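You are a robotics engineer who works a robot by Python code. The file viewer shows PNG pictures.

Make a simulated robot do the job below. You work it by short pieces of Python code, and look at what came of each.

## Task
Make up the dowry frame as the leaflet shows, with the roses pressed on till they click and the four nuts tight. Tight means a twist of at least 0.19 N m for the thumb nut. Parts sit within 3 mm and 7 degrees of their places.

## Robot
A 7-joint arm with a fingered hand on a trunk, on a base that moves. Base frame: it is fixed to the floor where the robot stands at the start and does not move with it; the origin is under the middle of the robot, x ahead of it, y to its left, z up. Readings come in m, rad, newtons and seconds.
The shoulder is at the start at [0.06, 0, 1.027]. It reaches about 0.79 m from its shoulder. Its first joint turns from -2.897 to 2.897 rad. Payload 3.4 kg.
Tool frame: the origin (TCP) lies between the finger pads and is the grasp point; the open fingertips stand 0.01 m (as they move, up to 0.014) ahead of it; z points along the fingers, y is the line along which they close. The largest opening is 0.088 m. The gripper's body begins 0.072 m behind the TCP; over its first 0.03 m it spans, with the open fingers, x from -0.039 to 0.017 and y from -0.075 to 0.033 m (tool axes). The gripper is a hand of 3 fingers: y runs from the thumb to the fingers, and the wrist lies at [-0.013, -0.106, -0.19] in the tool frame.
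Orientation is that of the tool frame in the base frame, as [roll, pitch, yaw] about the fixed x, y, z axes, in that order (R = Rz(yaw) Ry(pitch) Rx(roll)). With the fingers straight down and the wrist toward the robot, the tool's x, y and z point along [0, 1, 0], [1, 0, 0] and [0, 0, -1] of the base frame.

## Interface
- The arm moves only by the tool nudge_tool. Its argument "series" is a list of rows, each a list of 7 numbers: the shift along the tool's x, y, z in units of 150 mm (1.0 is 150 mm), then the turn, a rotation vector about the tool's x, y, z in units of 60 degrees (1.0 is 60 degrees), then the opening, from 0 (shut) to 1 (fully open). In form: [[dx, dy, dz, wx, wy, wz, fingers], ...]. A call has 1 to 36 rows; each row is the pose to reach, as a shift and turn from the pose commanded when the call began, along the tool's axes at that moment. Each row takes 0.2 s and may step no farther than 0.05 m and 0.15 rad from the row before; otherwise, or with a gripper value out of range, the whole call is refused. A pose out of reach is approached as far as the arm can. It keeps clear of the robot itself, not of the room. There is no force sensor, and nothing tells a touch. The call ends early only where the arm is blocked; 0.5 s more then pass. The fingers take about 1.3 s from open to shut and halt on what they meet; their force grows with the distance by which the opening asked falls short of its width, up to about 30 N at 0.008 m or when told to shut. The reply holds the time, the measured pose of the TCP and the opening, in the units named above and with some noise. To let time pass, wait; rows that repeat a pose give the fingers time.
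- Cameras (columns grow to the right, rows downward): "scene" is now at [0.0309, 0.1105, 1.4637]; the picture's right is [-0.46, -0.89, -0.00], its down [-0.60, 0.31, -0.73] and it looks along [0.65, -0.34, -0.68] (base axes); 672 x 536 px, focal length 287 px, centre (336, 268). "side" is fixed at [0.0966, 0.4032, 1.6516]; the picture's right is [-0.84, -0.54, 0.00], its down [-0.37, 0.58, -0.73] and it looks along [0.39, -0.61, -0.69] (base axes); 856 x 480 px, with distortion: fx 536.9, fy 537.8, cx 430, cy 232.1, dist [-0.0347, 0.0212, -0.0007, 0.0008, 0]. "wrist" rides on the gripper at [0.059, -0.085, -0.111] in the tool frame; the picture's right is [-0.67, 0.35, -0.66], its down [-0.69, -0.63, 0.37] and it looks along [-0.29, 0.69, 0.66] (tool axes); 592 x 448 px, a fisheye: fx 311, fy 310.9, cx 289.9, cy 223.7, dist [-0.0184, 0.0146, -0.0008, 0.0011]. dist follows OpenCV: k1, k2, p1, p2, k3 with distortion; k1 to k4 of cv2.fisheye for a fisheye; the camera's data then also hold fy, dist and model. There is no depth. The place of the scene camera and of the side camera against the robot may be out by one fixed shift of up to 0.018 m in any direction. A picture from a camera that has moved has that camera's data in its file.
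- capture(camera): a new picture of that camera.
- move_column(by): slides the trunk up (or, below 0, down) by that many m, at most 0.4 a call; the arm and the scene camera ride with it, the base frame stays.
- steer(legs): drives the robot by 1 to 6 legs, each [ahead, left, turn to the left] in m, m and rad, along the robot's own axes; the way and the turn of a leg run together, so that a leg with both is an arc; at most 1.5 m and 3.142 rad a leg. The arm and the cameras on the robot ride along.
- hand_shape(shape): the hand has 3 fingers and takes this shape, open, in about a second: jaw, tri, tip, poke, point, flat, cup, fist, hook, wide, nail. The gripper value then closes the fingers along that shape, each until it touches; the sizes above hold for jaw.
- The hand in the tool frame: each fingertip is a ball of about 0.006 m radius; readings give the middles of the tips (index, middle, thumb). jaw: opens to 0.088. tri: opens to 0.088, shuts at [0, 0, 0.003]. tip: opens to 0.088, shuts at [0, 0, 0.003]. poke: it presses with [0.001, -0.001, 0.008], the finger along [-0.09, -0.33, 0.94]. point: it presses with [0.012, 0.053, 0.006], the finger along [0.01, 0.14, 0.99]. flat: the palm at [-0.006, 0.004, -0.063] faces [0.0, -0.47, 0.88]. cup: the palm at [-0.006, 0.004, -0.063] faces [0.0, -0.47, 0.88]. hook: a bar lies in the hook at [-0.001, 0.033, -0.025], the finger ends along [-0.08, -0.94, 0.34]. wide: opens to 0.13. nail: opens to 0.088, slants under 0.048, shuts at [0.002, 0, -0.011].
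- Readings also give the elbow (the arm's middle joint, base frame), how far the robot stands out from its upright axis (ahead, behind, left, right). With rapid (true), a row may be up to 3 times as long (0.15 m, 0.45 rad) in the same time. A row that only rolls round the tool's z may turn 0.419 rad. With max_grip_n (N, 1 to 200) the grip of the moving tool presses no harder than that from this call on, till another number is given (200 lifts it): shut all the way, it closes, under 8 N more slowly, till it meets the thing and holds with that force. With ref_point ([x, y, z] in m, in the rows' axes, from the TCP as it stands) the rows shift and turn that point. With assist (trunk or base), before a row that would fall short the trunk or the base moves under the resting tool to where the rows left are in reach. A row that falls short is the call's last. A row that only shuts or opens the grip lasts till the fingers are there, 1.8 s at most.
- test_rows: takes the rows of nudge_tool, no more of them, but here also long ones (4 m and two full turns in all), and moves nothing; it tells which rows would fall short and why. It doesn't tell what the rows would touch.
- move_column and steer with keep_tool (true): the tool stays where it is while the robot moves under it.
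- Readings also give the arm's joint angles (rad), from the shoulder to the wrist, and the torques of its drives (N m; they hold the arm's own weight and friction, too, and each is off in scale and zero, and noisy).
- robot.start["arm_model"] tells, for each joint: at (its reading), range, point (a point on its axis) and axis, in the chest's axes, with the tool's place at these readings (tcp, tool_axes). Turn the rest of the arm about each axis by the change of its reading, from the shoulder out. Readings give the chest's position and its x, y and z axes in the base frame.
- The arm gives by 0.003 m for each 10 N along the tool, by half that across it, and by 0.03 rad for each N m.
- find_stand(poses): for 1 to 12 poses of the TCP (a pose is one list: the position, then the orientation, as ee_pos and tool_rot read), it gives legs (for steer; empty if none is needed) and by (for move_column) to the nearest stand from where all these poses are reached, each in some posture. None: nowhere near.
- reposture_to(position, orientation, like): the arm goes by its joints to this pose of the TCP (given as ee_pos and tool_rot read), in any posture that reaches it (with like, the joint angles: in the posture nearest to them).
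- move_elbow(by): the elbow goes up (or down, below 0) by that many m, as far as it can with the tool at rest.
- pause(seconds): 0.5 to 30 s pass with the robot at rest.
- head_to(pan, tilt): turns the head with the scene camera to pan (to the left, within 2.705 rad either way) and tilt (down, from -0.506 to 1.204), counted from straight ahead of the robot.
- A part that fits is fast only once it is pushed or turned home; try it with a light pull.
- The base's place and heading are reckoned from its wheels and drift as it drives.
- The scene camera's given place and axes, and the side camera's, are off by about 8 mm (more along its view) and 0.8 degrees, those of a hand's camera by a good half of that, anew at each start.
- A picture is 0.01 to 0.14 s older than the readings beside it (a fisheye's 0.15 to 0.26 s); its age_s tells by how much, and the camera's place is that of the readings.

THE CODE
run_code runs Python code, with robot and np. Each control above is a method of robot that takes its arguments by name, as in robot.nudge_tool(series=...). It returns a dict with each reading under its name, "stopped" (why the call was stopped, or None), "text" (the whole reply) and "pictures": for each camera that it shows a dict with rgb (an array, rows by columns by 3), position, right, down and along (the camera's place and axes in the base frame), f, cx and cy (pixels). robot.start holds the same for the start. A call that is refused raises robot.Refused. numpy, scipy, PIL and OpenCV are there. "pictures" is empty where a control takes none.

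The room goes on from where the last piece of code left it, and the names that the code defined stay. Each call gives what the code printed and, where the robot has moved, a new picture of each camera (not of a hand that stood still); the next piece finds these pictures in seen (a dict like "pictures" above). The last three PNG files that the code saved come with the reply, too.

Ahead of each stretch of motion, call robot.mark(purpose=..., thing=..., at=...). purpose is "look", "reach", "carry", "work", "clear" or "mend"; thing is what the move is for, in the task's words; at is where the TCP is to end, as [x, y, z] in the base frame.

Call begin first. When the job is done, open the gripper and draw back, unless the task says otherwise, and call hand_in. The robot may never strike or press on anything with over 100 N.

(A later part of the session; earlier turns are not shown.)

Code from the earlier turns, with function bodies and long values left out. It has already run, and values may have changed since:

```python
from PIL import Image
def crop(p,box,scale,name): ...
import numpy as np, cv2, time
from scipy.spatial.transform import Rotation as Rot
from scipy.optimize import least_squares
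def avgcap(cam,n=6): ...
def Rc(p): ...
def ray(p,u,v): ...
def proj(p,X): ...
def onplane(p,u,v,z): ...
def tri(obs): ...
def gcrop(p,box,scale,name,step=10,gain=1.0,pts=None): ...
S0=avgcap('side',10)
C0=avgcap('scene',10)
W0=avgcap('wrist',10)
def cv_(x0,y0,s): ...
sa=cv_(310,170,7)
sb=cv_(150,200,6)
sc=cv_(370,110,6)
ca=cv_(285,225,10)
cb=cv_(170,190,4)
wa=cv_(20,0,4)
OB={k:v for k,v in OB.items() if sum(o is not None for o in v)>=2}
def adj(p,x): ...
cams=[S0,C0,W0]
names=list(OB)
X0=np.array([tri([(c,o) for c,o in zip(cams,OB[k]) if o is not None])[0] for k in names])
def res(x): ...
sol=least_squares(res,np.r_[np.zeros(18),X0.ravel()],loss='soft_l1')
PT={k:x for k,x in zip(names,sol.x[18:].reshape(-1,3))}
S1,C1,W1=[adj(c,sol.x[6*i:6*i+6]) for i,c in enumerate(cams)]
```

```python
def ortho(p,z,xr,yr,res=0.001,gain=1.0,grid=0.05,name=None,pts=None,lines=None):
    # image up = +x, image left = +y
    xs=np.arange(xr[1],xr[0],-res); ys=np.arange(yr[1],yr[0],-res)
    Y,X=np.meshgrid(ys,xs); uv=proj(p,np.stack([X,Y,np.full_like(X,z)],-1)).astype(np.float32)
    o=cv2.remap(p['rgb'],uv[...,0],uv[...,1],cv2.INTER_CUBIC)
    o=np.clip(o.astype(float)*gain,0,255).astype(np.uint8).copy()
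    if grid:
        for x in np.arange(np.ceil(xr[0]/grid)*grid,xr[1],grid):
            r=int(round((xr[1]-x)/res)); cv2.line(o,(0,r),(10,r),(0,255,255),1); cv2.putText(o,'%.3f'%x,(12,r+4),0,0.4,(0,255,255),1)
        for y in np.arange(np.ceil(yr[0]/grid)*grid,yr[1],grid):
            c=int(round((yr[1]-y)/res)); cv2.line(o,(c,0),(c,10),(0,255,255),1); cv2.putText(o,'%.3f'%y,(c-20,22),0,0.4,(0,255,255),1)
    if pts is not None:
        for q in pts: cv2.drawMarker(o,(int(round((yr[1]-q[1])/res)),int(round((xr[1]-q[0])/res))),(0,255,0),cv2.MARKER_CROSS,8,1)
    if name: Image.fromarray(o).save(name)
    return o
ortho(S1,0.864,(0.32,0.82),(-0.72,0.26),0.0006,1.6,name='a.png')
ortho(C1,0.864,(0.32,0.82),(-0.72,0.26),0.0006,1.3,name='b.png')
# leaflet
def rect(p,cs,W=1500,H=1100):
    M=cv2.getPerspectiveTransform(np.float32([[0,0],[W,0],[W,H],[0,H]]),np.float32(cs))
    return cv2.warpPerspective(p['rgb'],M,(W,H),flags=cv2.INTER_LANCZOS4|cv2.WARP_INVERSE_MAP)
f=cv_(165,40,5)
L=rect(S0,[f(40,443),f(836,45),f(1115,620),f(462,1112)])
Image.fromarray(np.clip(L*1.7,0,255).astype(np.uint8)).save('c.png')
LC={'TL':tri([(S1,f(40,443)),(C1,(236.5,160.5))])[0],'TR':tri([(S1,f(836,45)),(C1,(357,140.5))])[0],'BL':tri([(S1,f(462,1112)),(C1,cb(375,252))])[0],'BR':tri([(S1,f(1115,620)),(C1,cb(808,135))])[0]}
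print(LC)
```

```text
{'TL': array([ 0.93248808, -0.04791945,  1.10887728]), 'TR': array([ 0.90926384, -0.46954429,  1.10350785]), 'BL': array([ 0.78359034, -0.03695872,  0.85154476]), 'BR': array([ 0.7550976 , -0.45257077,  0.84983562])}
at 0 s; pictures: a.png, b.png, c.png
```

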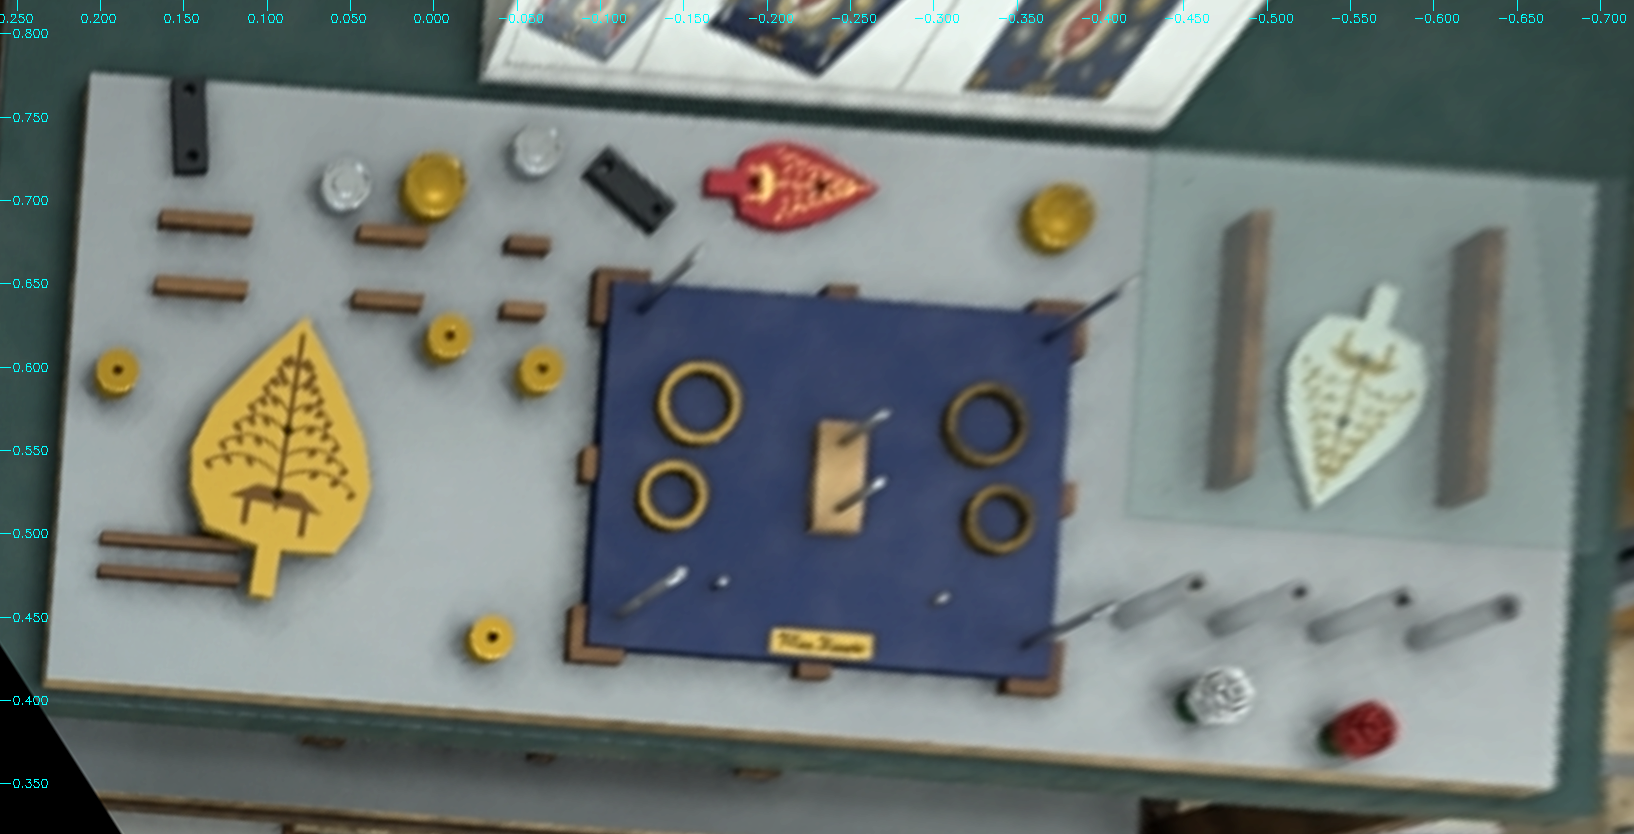

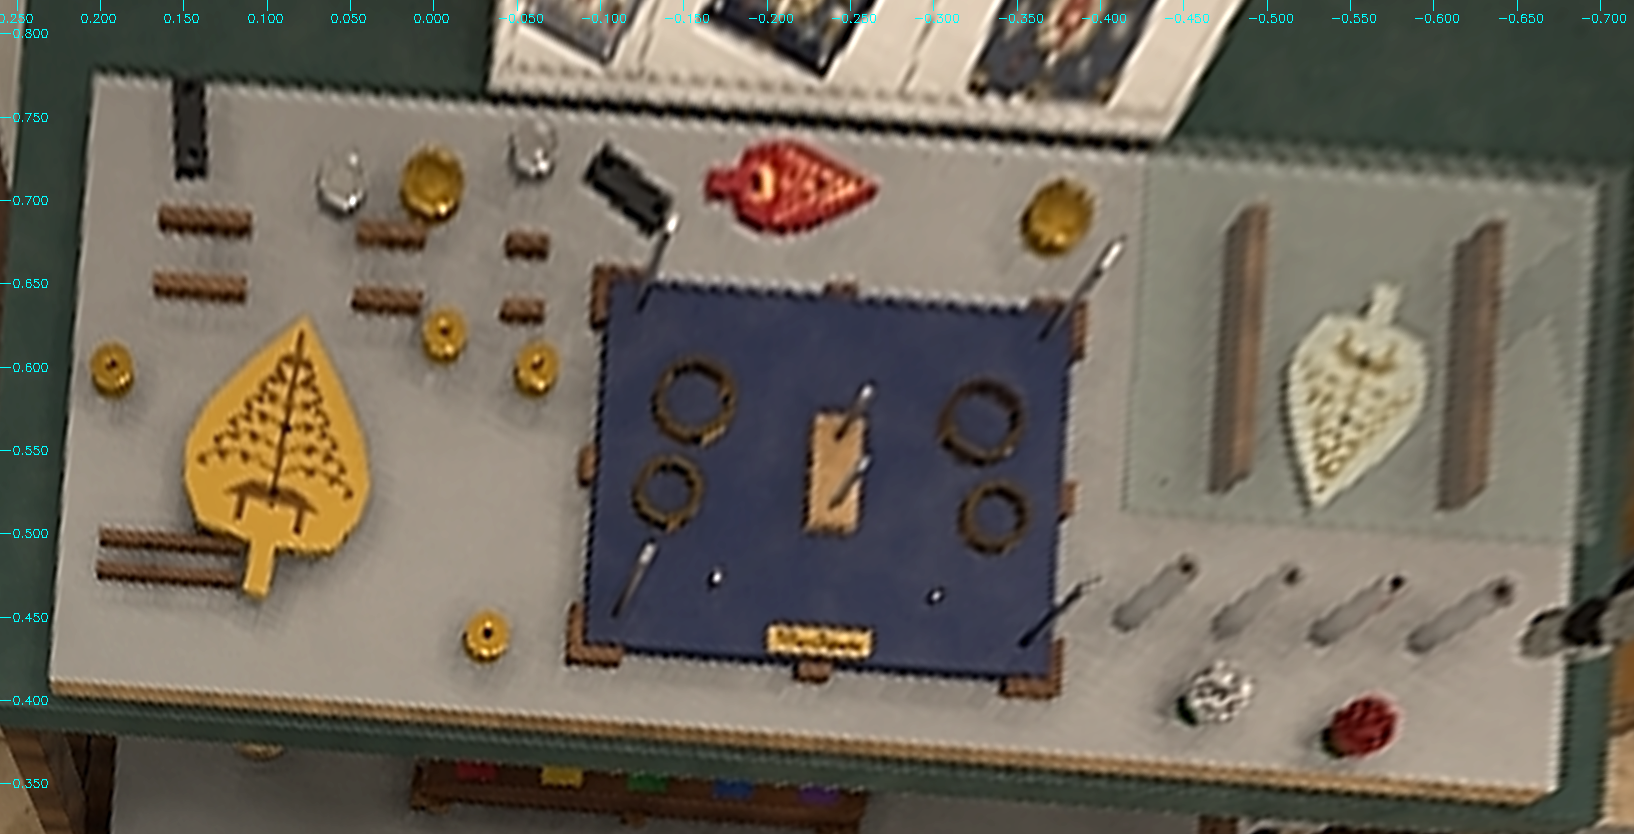

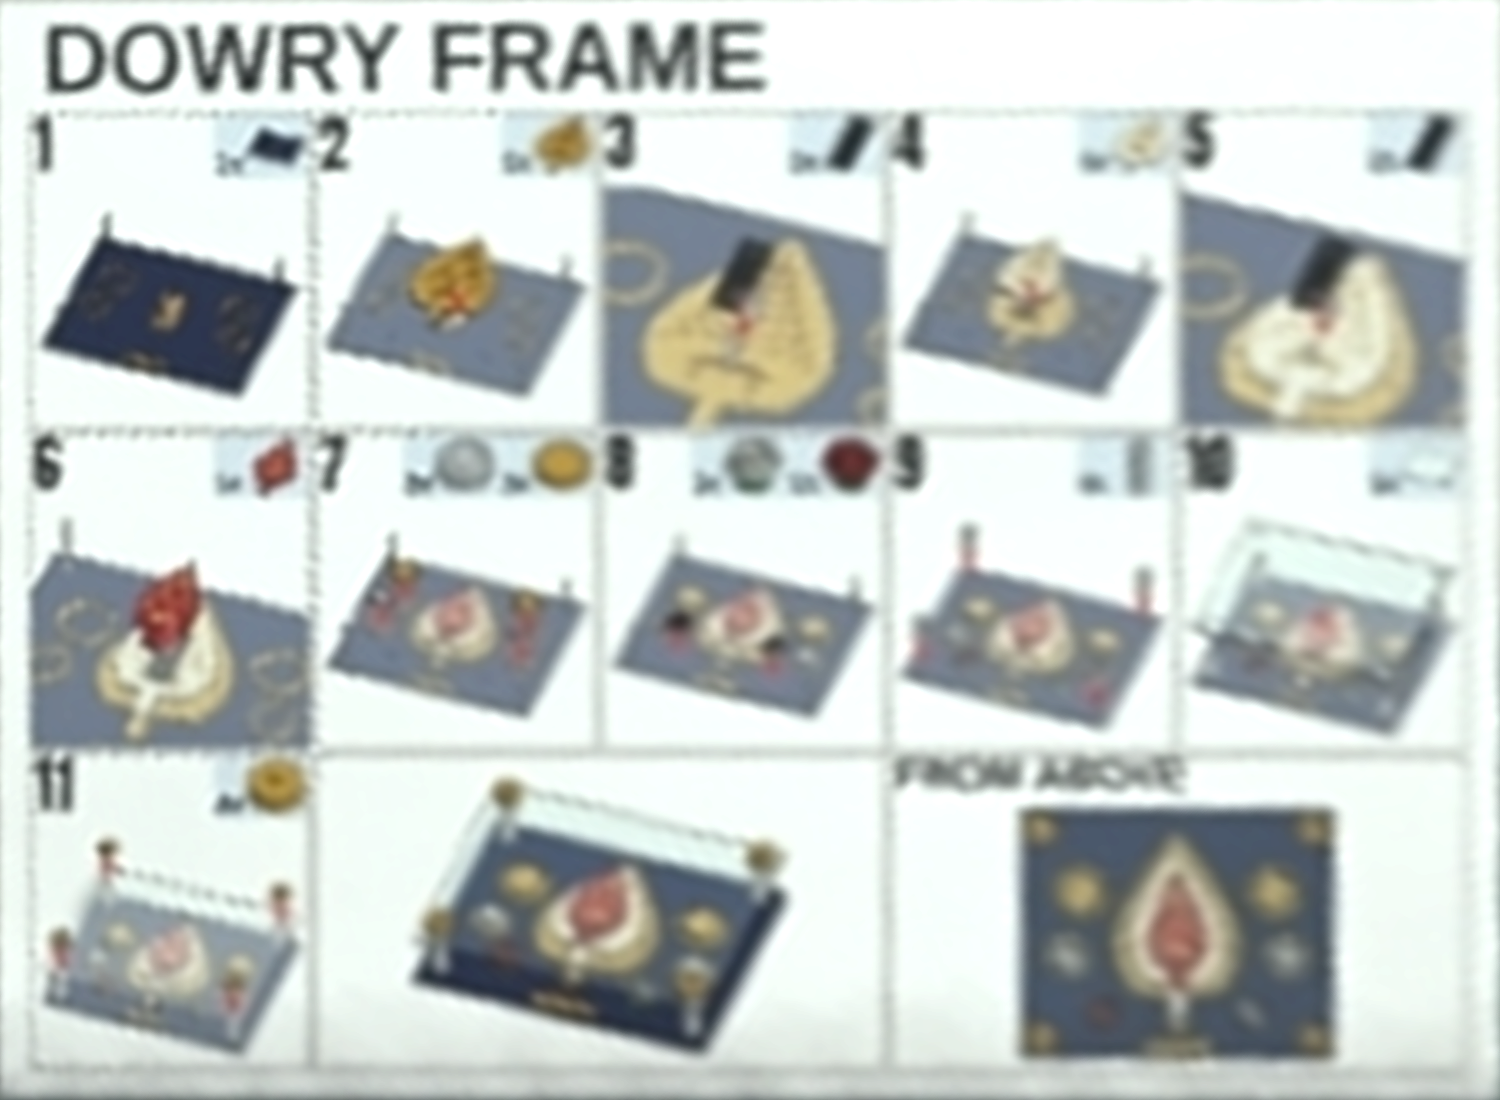

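```python
gcrop(S0,(540,20,830,220),5,'a.png',step=20,gain=1.8)
gcrop(C0,(400,100,672,330),5,'b.png',step=20,gain=1.6)
gcrop(W0,(180,130,592,448),3,'c.png',step=20,gain=2.2)
```

```text
at 0 s; pictures: a.png, b.png, c.png
```

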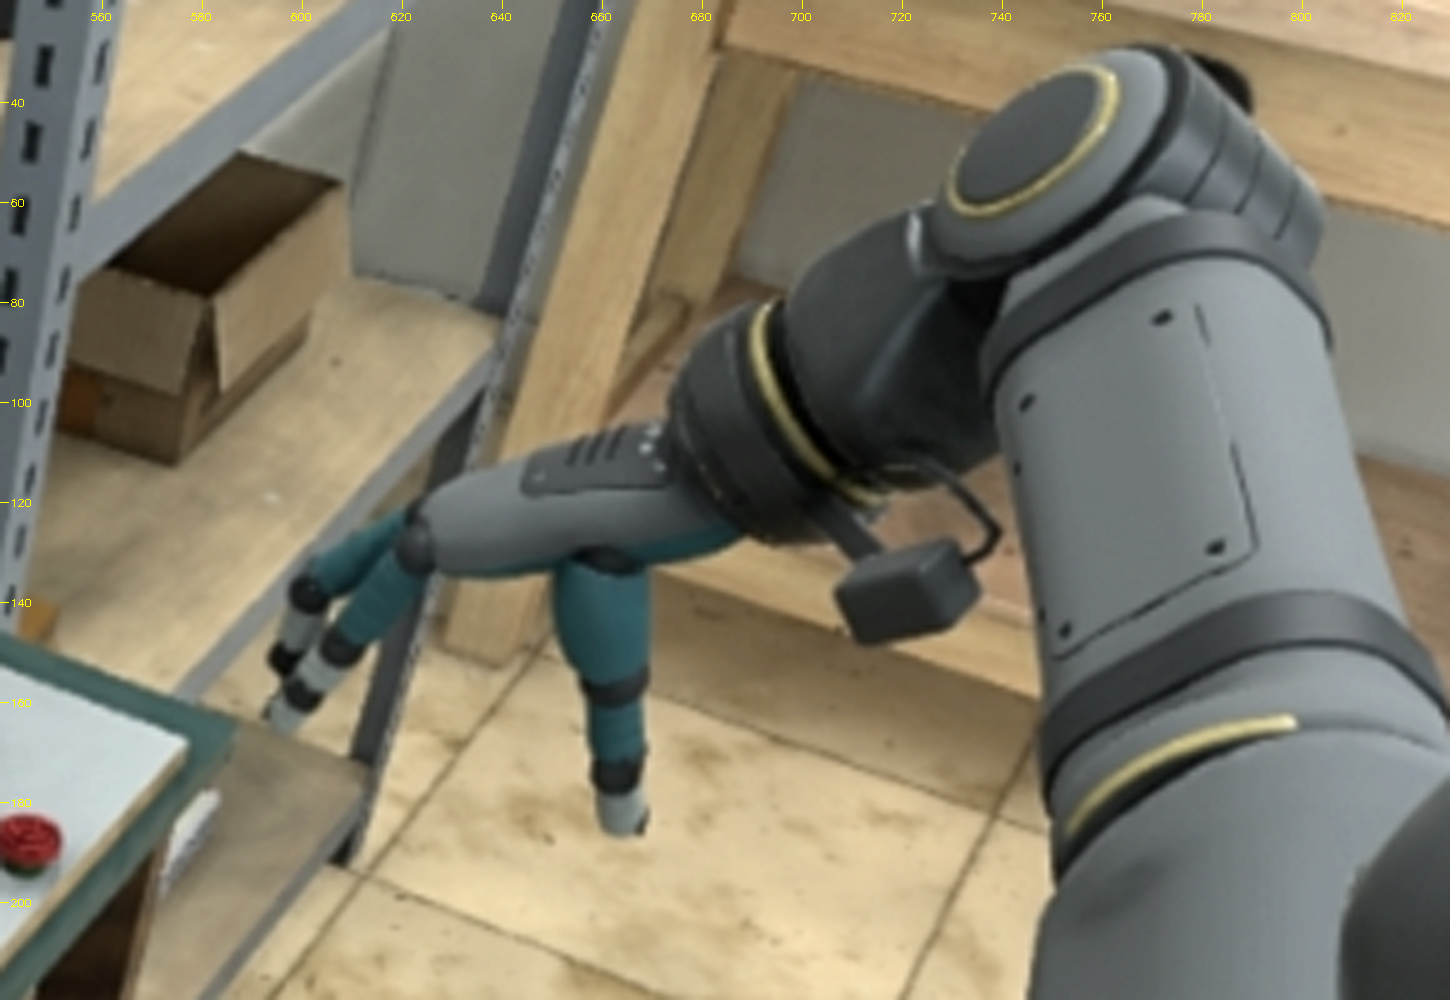

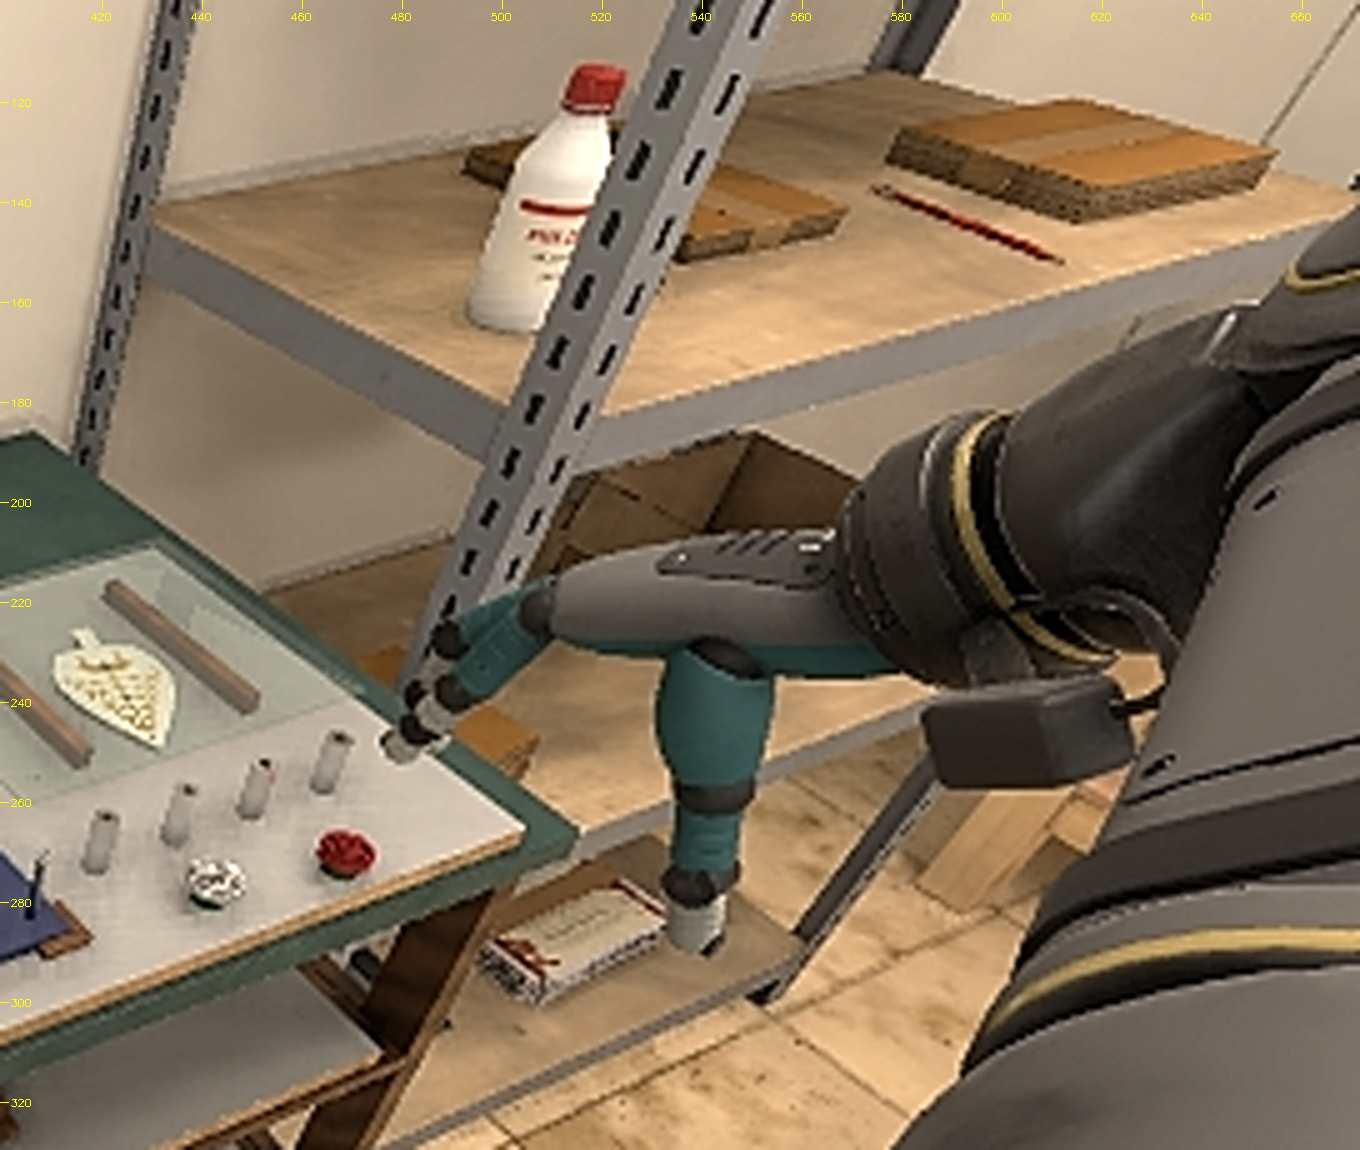

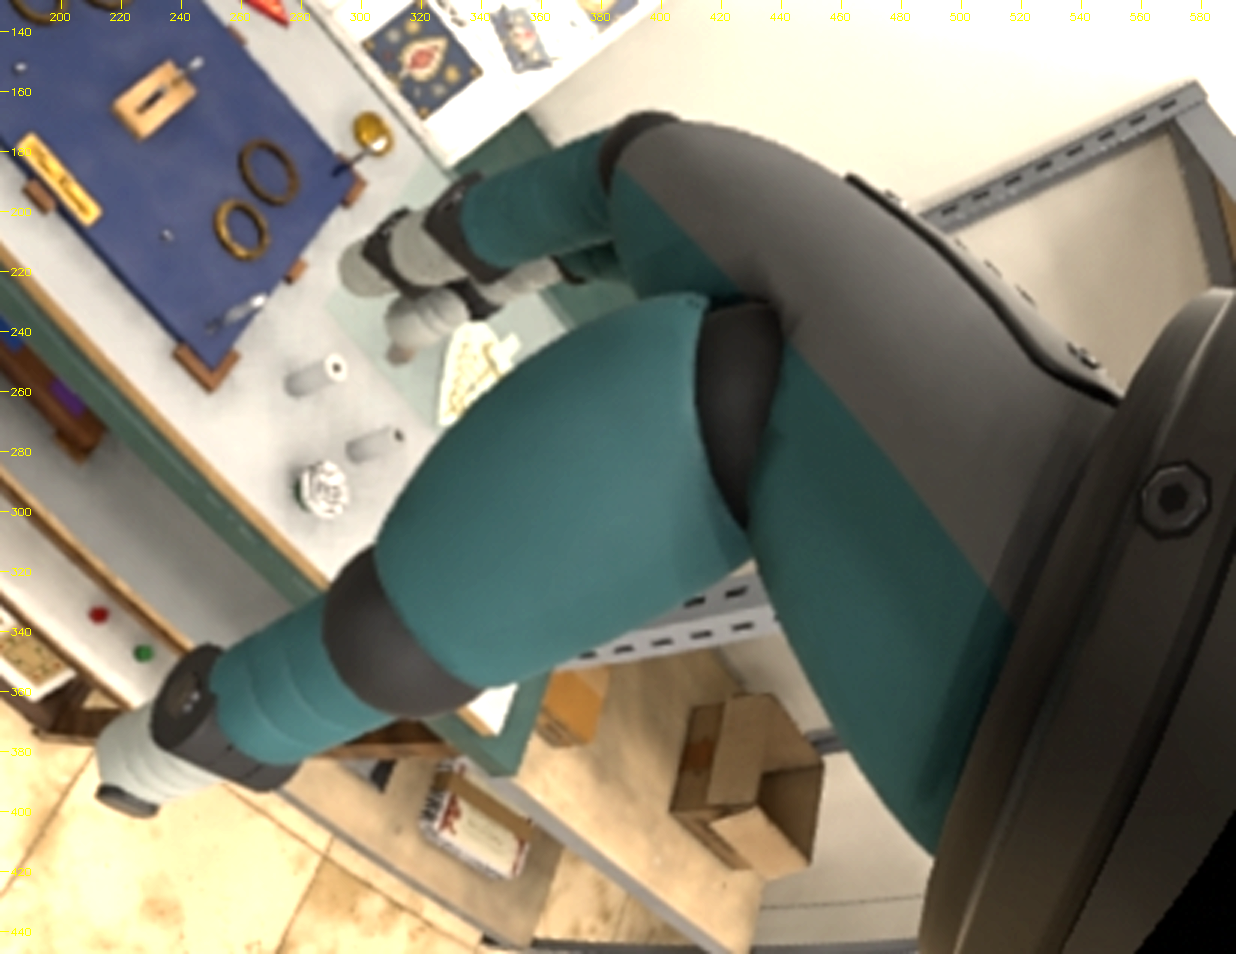

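```python
def vline(obs):
    A=[];b=[]
    for p,uv in obs:
        d=ray(p,*uv); n=np.array([-d[1],d[0]]); n/=np.linalg.norm(n); A.append(n); b.append(n@p['position'][:2])
    return np.linalg.lstsq(np.array(A),np.array(b),rcond=None)[0]
cc=cv_(400,100,5)
print('front post',vline([(C1,cc(545,400)),(S1,sc(1010,110))]), vline([(C1,cc(545,400)),(S1,sc(1010,110)),(W1,(420,333))]))
print('back post',vline([(C1,cc(110,380)),(S1,(413,60))]))
print('table FR',tri([(C1,cc(578,833)),(S1,sc(1303,328))]))
print('table BR',tri([(C1,cc(33,433)),(S1,(400,92.5))]))
print('table BL',tri([(C1,(168.5,241)),(S1,(69,303))]))
print('table FL',onplane(C1,176,401,0.85))
print('shelf corner',tri([(C1,cc(150,210)),(S1,(418,22))]))
for nm,uvs in {'glFL':(sc(580,552),ca(1200,358)),'glFR':(sc(955,212),cc(368,688)),'glBR':(sc(448,100),cc(150,545)),'glBL':(sc(125,343),ca(870,12))}.items():
    print(nm,tri([(S1,uvs[0]),(C1,uvs[1])]), onplane(S1,*uvs[0],0.878), onplane(C1,*uvs[1],0.878))
AM=robot.start['arm_model']
q0=np.array(AM['at']); QR=np.array(AM['range']); JP=np.array(AM['point']); JA=np.array(AM['axis']); JA/=np.linalg.norm(JA,axis=1,keepdims=True)
T0R=np.array(AM['tool_axes']).T; T0p=np.array(AM['tcp'])
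def fk(q,full=False):
    R=np.eye(3); t=np.zeros(3); pts=[];axs=[]
    for i in range(7):
        pts.append(R@JP[i]+t); axs.append(R@JA[i])
        Ri=Rot.from_rotvec(JA[i]*(q[i]-q0[i])).as_matrix(); ti=JP[i]-Ri@JP[i]
        t=R@ti+t; R=R@Ri
    if full: return R@T0p+t,R@T0R,np.array(pts),np.array(axs)
    return R@T0p+t,R@T0R
p,R,pts,axs=fk(q0,True); print(p,R); print(np.linalg.norm(pts[3]-pts[1]),np.linalg.norm(pts[5]-pts[3]),np.linalg.norm(p-pts[5]))
gcrop(S0,(380,105,545,215),9,'a.png',gain=1.6)
gcrop(C0,(365,200,490,270),11,'b.png',gain=1.5)
```

```text
front post [ 0.49052034 -0.75612672] [ 0.50671842 -0.79667897]
back post [ 0.95469586 -0.86858033]
table FR (array([ 0.33845974, -0.72625525,  0.84295464]), [array([ 0.1, -0.2]), array([-0. ,  0.3])])
table BR (array([ 0.93110435, -0.76155703,  0.84773776]), [array([ 0.1, -0.2]), array([-0. ,  0.3])])
table BL (array([1.00716562, 0.23381793, 0.85108768]), [array([-0. ,  0.1]), array([-0. , -0.2])])
table FL [0.40381391 0.2793065  0.85      ]
shelf corner (array([ 0.90589752, -0.82359593,  1.04273757]), [array([ 0.2, -0.3]), array([-0.2,  0.5])])
glFL (array([ 0.50629732, -0.40606201,  0.87373628]), [array([-0. , -0.1]), array([-0. ,  0.1])]) [ 0.50382095 -0.40125118  0.878     ] [ 0.50301564 -0.40266139  0.878     ]
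glFR (array([ 0.47657203, -0.66811476,  0.88630349]), [array([ 0.1, -0.7]), array([-0.3,  0.5])]) [ 0.4797403  -0.67677828  0.878     ] [ 0.48461955 -0.68218092  0.878     ]
glBR (array([ 0.77260872, -0.76156301,  0.80094985]), [array([ 1.1, -4.2]), array([-1.7,  2.5])]) [ 0.70226441 -0.63552913  0.878     ] [ 0.69633855 -0.67966598  0.878     ]
glBL (array([ 0.73809495, -0.44099937,  0.85343396]), [array([-0. ,  0.3]), array([ 0.1, -0.2])]) [ 0.71862668 -0.41556232  0.878     ] [ 0.70844297 -0.41831744  0.878     ]
[ 0.1852 -0.2875  0.1407] [[ 1.0e-04  1.0e+00 -1.2e-03]
 [ 1.0e+00 -1.0e-04  1.0e-04]
 [ 1.0e-04 -1.2e-03 -1.0e+00]]
0.262561630860261 0.3125240790723173 0.21779297509332113
at 0 s; pictures: a.png, b.png
```

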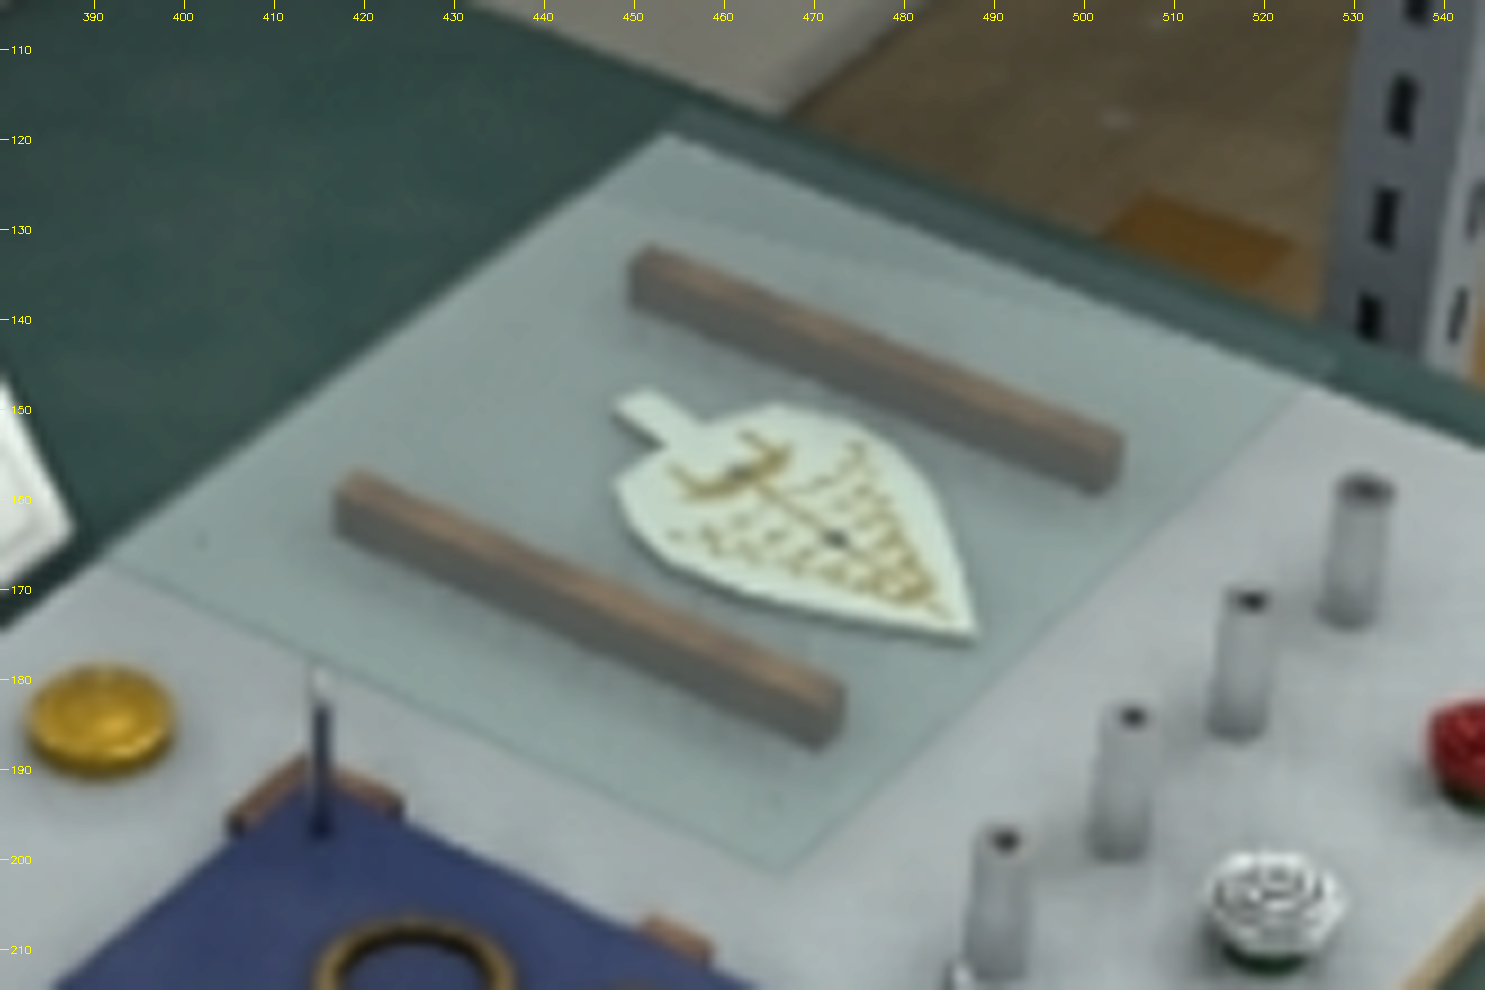

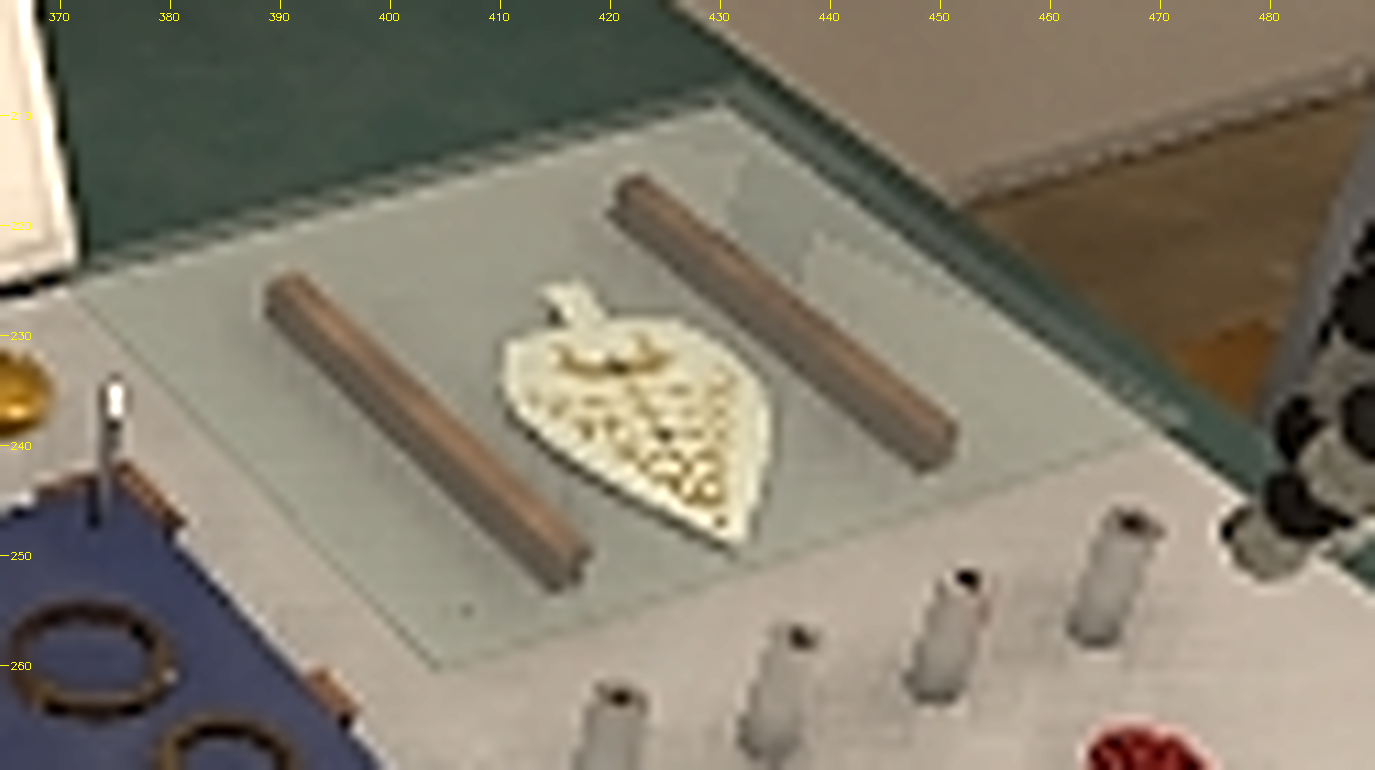

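```python
gcrop(C0,(160,300,520,536),4,'a.png',step=20,gain=1.6)
gcrop(S0,(280,170,640,480),4,'b.png',step=20,gain=2.0)
def Rpsi(psi_deg,lean_y=0,lean_x=0):
    a=np.radians(psi_deg); R=np.array([[-np.sin(a),np.cos(a),0],[np.cos(a),np.sin(a),0],[0,0,-1.]]).T
    return R@Rot.from_rotvec([np.radians(lean_x),np.radians(lean_y),0]).as_matrix()
def pose6(p,R): return [float(x) for x in list(p)+list(Rot.from_matrix(R).as_euler('xyz'))]
T={'gold':([0.54,0.093,0.868],80),'pins':([0.53,-0.236,0.88],86),'pinsUp':([0.53,-0.236,0.95],86),'pins-':([0.53,-0.236,0.88],-94),'spA':([0.70,-0.116,0.865],-40),'spB':([0.745,0.147,0.865],90),'spB-':([0.745,0.147,0.865],-90),
'white':([0.585,-0.555,0.866],-105),'red':([0.707,-0.21,0.866],0),'G2':([0.688,-0.373,0.866],-20),'Si1':([0.706,0.055,0.866],0),'N1':([0.593,0.192,0.866],20),'roseR':([0.38,-0.548,0.87],-45),'S4':([0.44,-0.6,0.88],-45)}
for k,(p,a) in T.items():
    r=robot.find_stand(poses=[pose6(p,Rpsi(a))]); print(k,{x:r[x] for x in r if x in('legs','by')}, r['text'] if 'legs' not in r else '')
r=robot.find_stand(poses=[pose6(p,Rpsi(a)) for k,(p,a) in T.items() if k in('gold','pins','spA','spB','white','red')]); print(r['text'])
```

```text
gold {'legs': [[0.075, 0.0, 0.0]], 'by': 0.0} 
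pins {'legs': [[0.075, -0.15, 0.0]], 'by': 0.0} 
pinsUp {'legs': [[0.075, -0.15, 0.0]], 'by': 0.0} 
pins- {'legs': [[0.075, 0.0, 0.0]], 'by': 0.0} 
spA {'legs': [[0.075, -0.075, 0.0]], 'by': 0.0} 
spB {'legs': [[0.675, 0.525, 0.0]], 'by': 0.0} 
spB- {'legs': [[0.3, 0.525, 0.0]], 'by': 0.0} 
white {'legs': [[0.075, -0.375, 0.0]], 'by': 0.0} 
red {'legs': [[0.075, -0.15, 0.0]], 'by': 0.0} 
G2 {'legs': [[0.075, -0.225, 0.0]], 'by': 0.0} 
Si1 {'legs': [[0.075, 0.0, 0.0]], 'by': 0.0} 
N1 {'legs': [], 'by': 0.0} 
roseR {'legs': [[0.075, -0.075, 0.0]], 'by': 0.0} 
S4 {'legs': [[0.075, -0.15, 0.0]], 'by': 0.0} 
legs: None
by: None
at 0 s; pictures: scene, wrist, side, a.png, b.png
```

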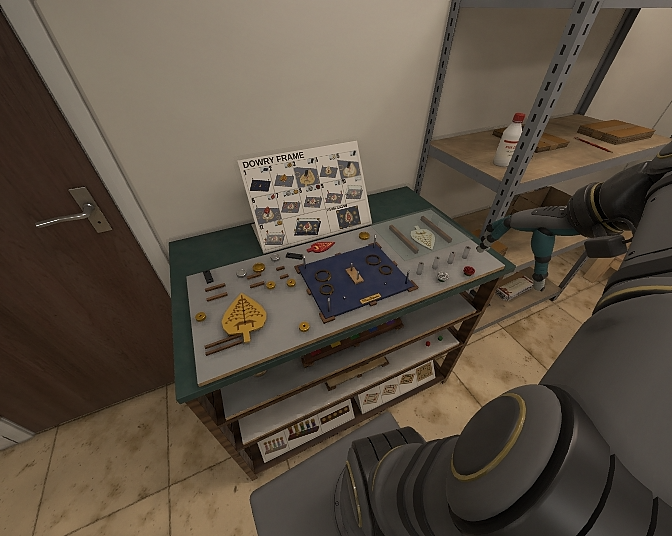

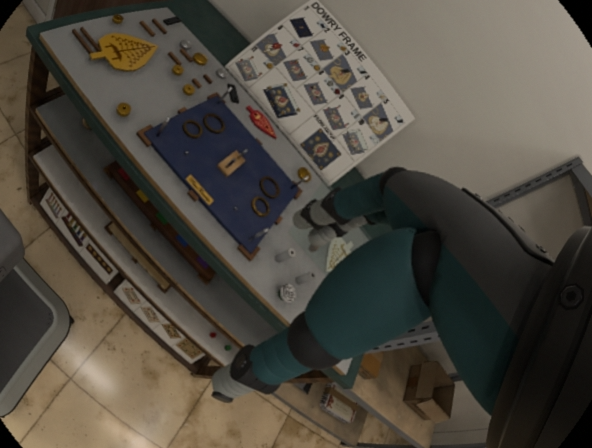

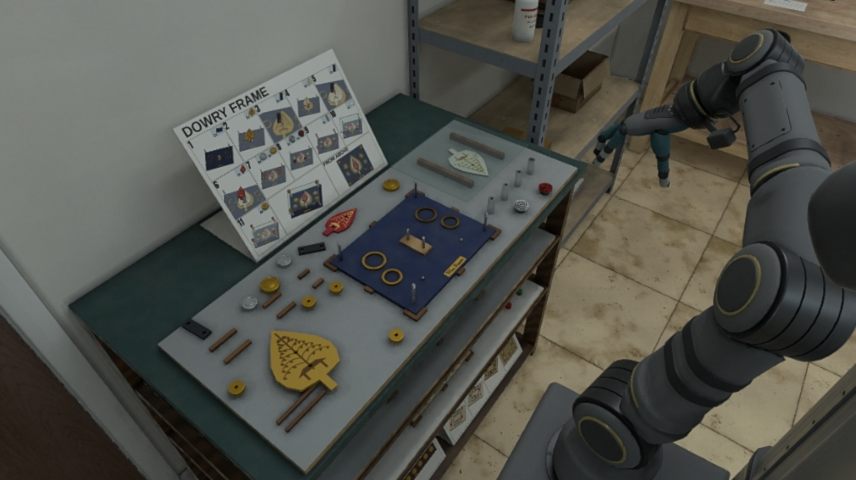

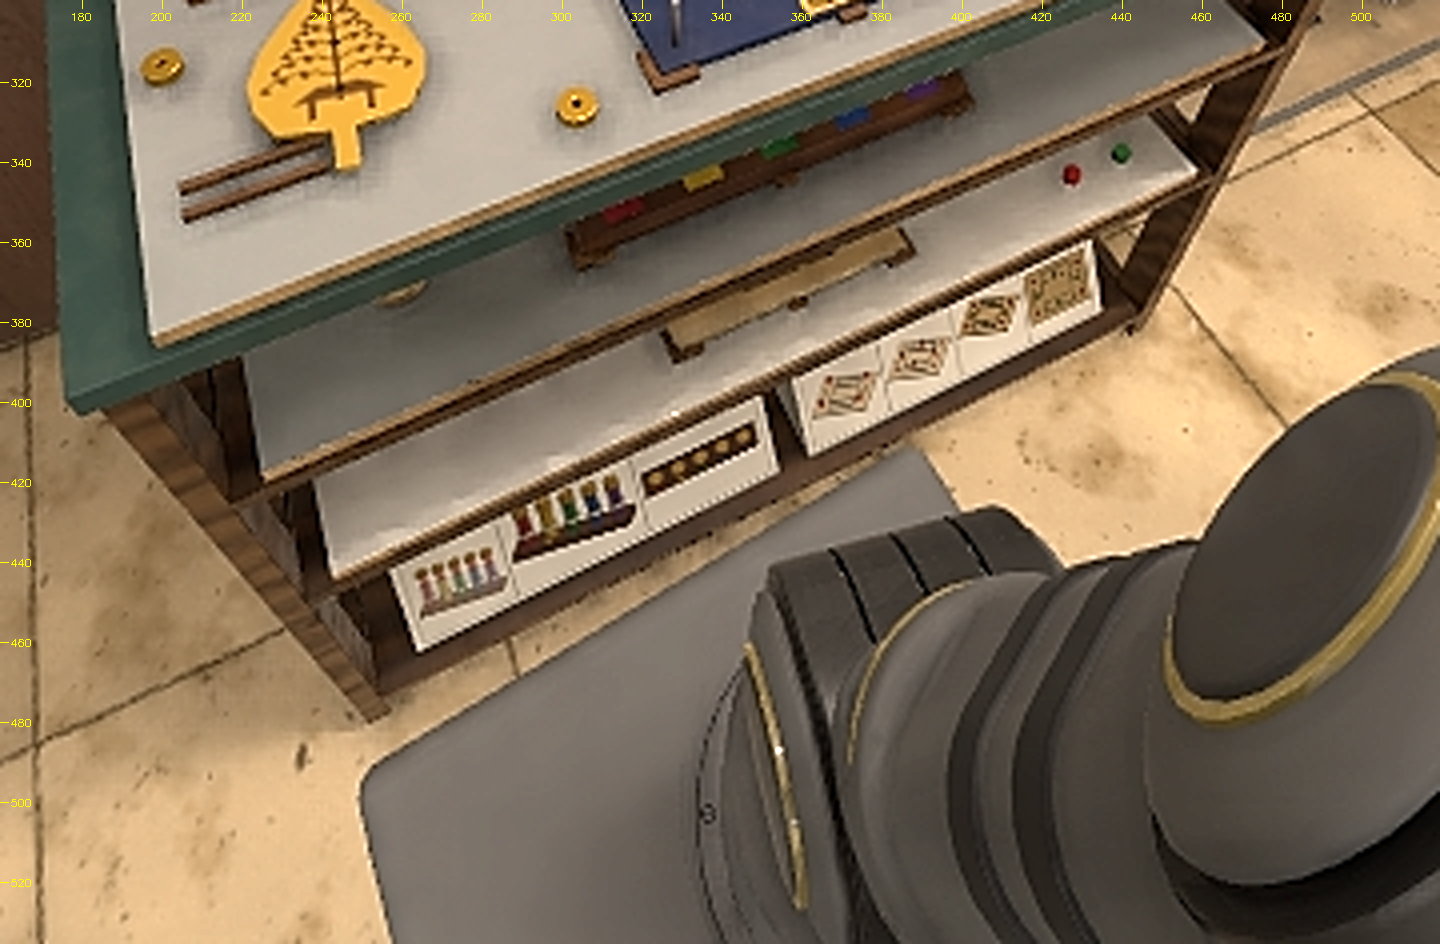

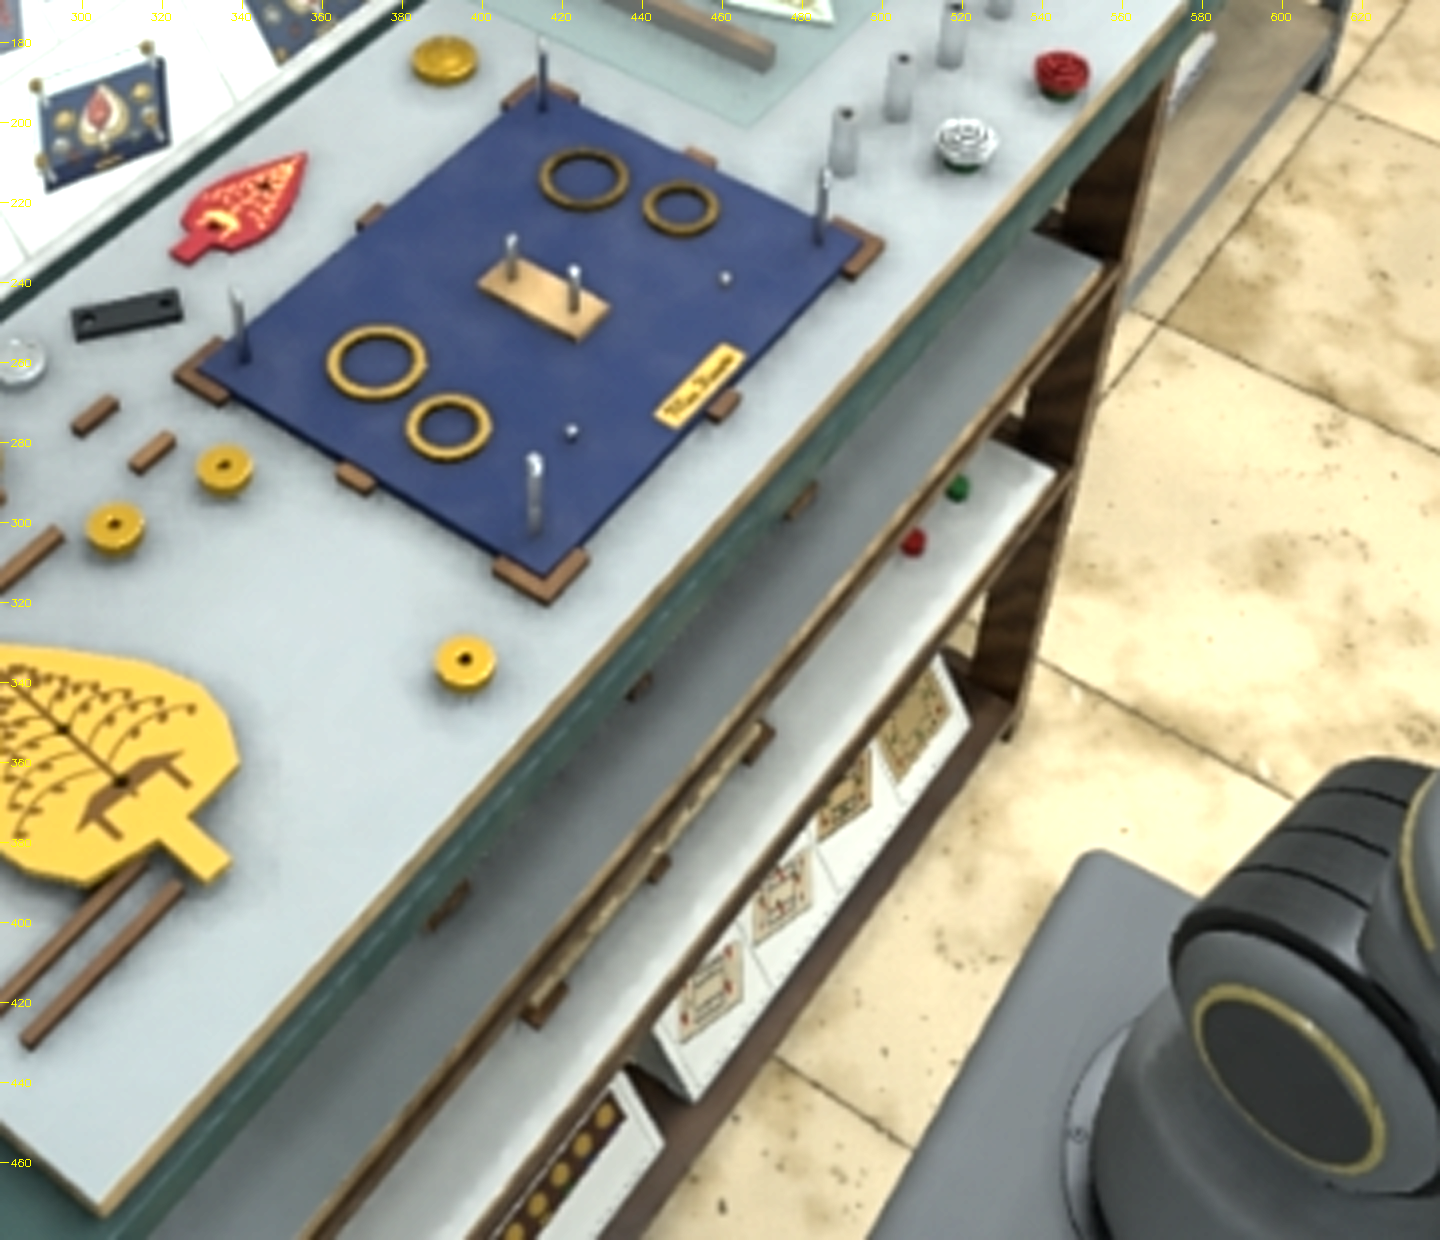

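```python
a_=cv_(160,300,4); b_=cv_(280,170,4)
print('FL leg',onplane(C1,*a_(378,720),0),'FR leg',tri([(C1,a_(1135,333)),(S1,b_(1010,740))]))
print('shelf1 FR',tri([(C1,a_(1266,47)),(S1,b_(1102,265))]),'shelf2 FR',tri([(C1,a_(1198,171)),(S1,b_(1055,474))]))
print('base corner',tri([(C1,a_(912,447)),(S1,b_(1092,850))]))
TH=np.arctan2((PT['BLb']+PT['BRb']-PT['FLb']-PT['FRb'])[1],(PT['BLb']+PT['BRb']-PT['FLb']-PT['FRb'])[0]); print(np.degrees(TH), np.degrees(np.arctan2(*(PT['mFL']-PT['mFR'])[[1,0]]))-90)
def ik(p,R,qi,base=(0,0,0),h=1.0269,it=60,w=0.02):
    Rb=Rot.from_rotvec([0,0,base[2]]).as_matrix()
    pl=Rb.T@(np.array(p)-np.array([base[0]-0.003,base[1],h])); Rl=Rb.T@R
    q=np.array(qi,float)
    for i in range(it):
        pp,RR,pts,axs=fk(q,True)
        e=np.r_[pl-pp,0.3*Rot.from_matrix(Rl@RR.T).as_rotvec()]
        if np.linalg.norm(e)<2e-4: break
        J=np.r_[np.cross(axs,pp-pts).T,0.3*axs.T]
        dq=J.T@np.linalg.solve(J@J.T+w**2*np.eye(6),e)
        n=np.abs(dq).max()
        if n>0.3: dq*=0.3/n
        q=np.clip(q+dq,QR[:,0],QR[:,1])
    return q,np.linalg.norm(e)
for base in [(0.10,-0.05,TH),(0.125,0.0,TH),(0.105,-0.25,TH)]:
    print(base)
    for k,(p,a) in T.items():
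        R=Rpsi(a); w=np.array(p)+R@np.array([-0.013,-0.106,-0.19]); sh=np.array([base[0]+0.058,base[1],1.027])
        print('  ',k,round(np.linalg.norm(w-sh),3),end=';')
    print()
```

```text
FL leg [0.43046191 0.27402494 0.        ] FR leg (array([ 0.36194001, -0.72905212, -0.01713278]), [array([-0.,  0.]), array([-0., -0.])])
shelf1 FR (array([ 0.36622327, -0.68928874,  0.6076482 ]), [array([ 0.1, -0.6]), array([0.2, 0.9])]) shelf2 FR (array([ 0.36553093, -0.68331306,  0.39657246]), [array([-0. ,  0.2]), array([-0.1, -0.3])])
base corner (array([ 0.16737472, -0.09311985,  0.86707831]), [array([0. , 0.1]), array([-0.1, -0.1])])
-4.066386266721484 -4.1469184970835045
(0.1, -0.05, np.float64(-0.07097182901217021))
   gold 0.379;   pins 0.48;   pinsUp 0.491;   pins- 0.377;   spA 0.453;   spB 0.608;   spB- 0.65;   white 0.596;   red 0.476;   G2 0.521;   Si1 0.452;   N1 0.392;   roseR 0.455;   S4 0.525;
(0.125, 0.0, np.float64(-0.07097182901217021))
   gold 0.353;   pins 0.494;   pinsUp 0.504;   pins- 0.368;   spA 0.432;   spB 0.577;   spB- 0.605;   white 0.614;   red 0.475;   G2 0.532;   Si1 0.42;   N1 0.347;   roseR 0.496;   S4 0.563;
(0.105, -0.25, np.float64(-0.07097182901217021))
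   gold 0.441;   pins 0.386;   pinsUp 0.4;   pins- 0.383;   spA 0.488;   spB 0.663;   spB- 0.76;   white 0.481;   red 0.44;   G2 0.433;   Si1 0.526;   N1 0.518;   roseR 0.27;   S4 0.346;
at 0 s; pictures: none, as the robot has not moved
```

```python
rs=[robot.capture(camera='wrist') for i in range(12)]
print(rs[0].keys()); print(rs[0]['text'])
pp=np.array([r['pictures']['wrist']['position'] for r in rs]); print(pp.mean(0),pp.std(0))
pp=np.array([r['pictures']['wrist']['along'] for r in rs]); print(pp.mean(0),pp.std(0))
if 'ee_pos' in rs[0]:
    for k in('ee_pos','tool_rot','joint torques','joint angles','fingertips','finger_gap'):
        a=np.array([r[k] for r in rs]); print(k,np.round(a.mean(0),4),np.round(a.std(0),5))
r=robot.test_rows(series=[[0,0,0,0,0,1.3,1]]); print(r['text'])
```

```text
dict_keys(['stopped', 'text', 'taken', 'pictures'])
taken
[ 0.0982 -0.2281  1.2784] [0.00000000e+00 0.00000000e+00 2.22044605e-16]
[ 0.6956 -0.2846 -0.6597] [1.11022302e-16 5.55111512e-17 0.00000000e+00]
every row is in reach
fingertips at the last pose, as now bent (base frame): [[0.199, -0.334, 1.166], [0.186, -0.338, 1.165], [0.174, -0.238, 1.167]]
at 0 s; pictures: scene, wrist, side
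```

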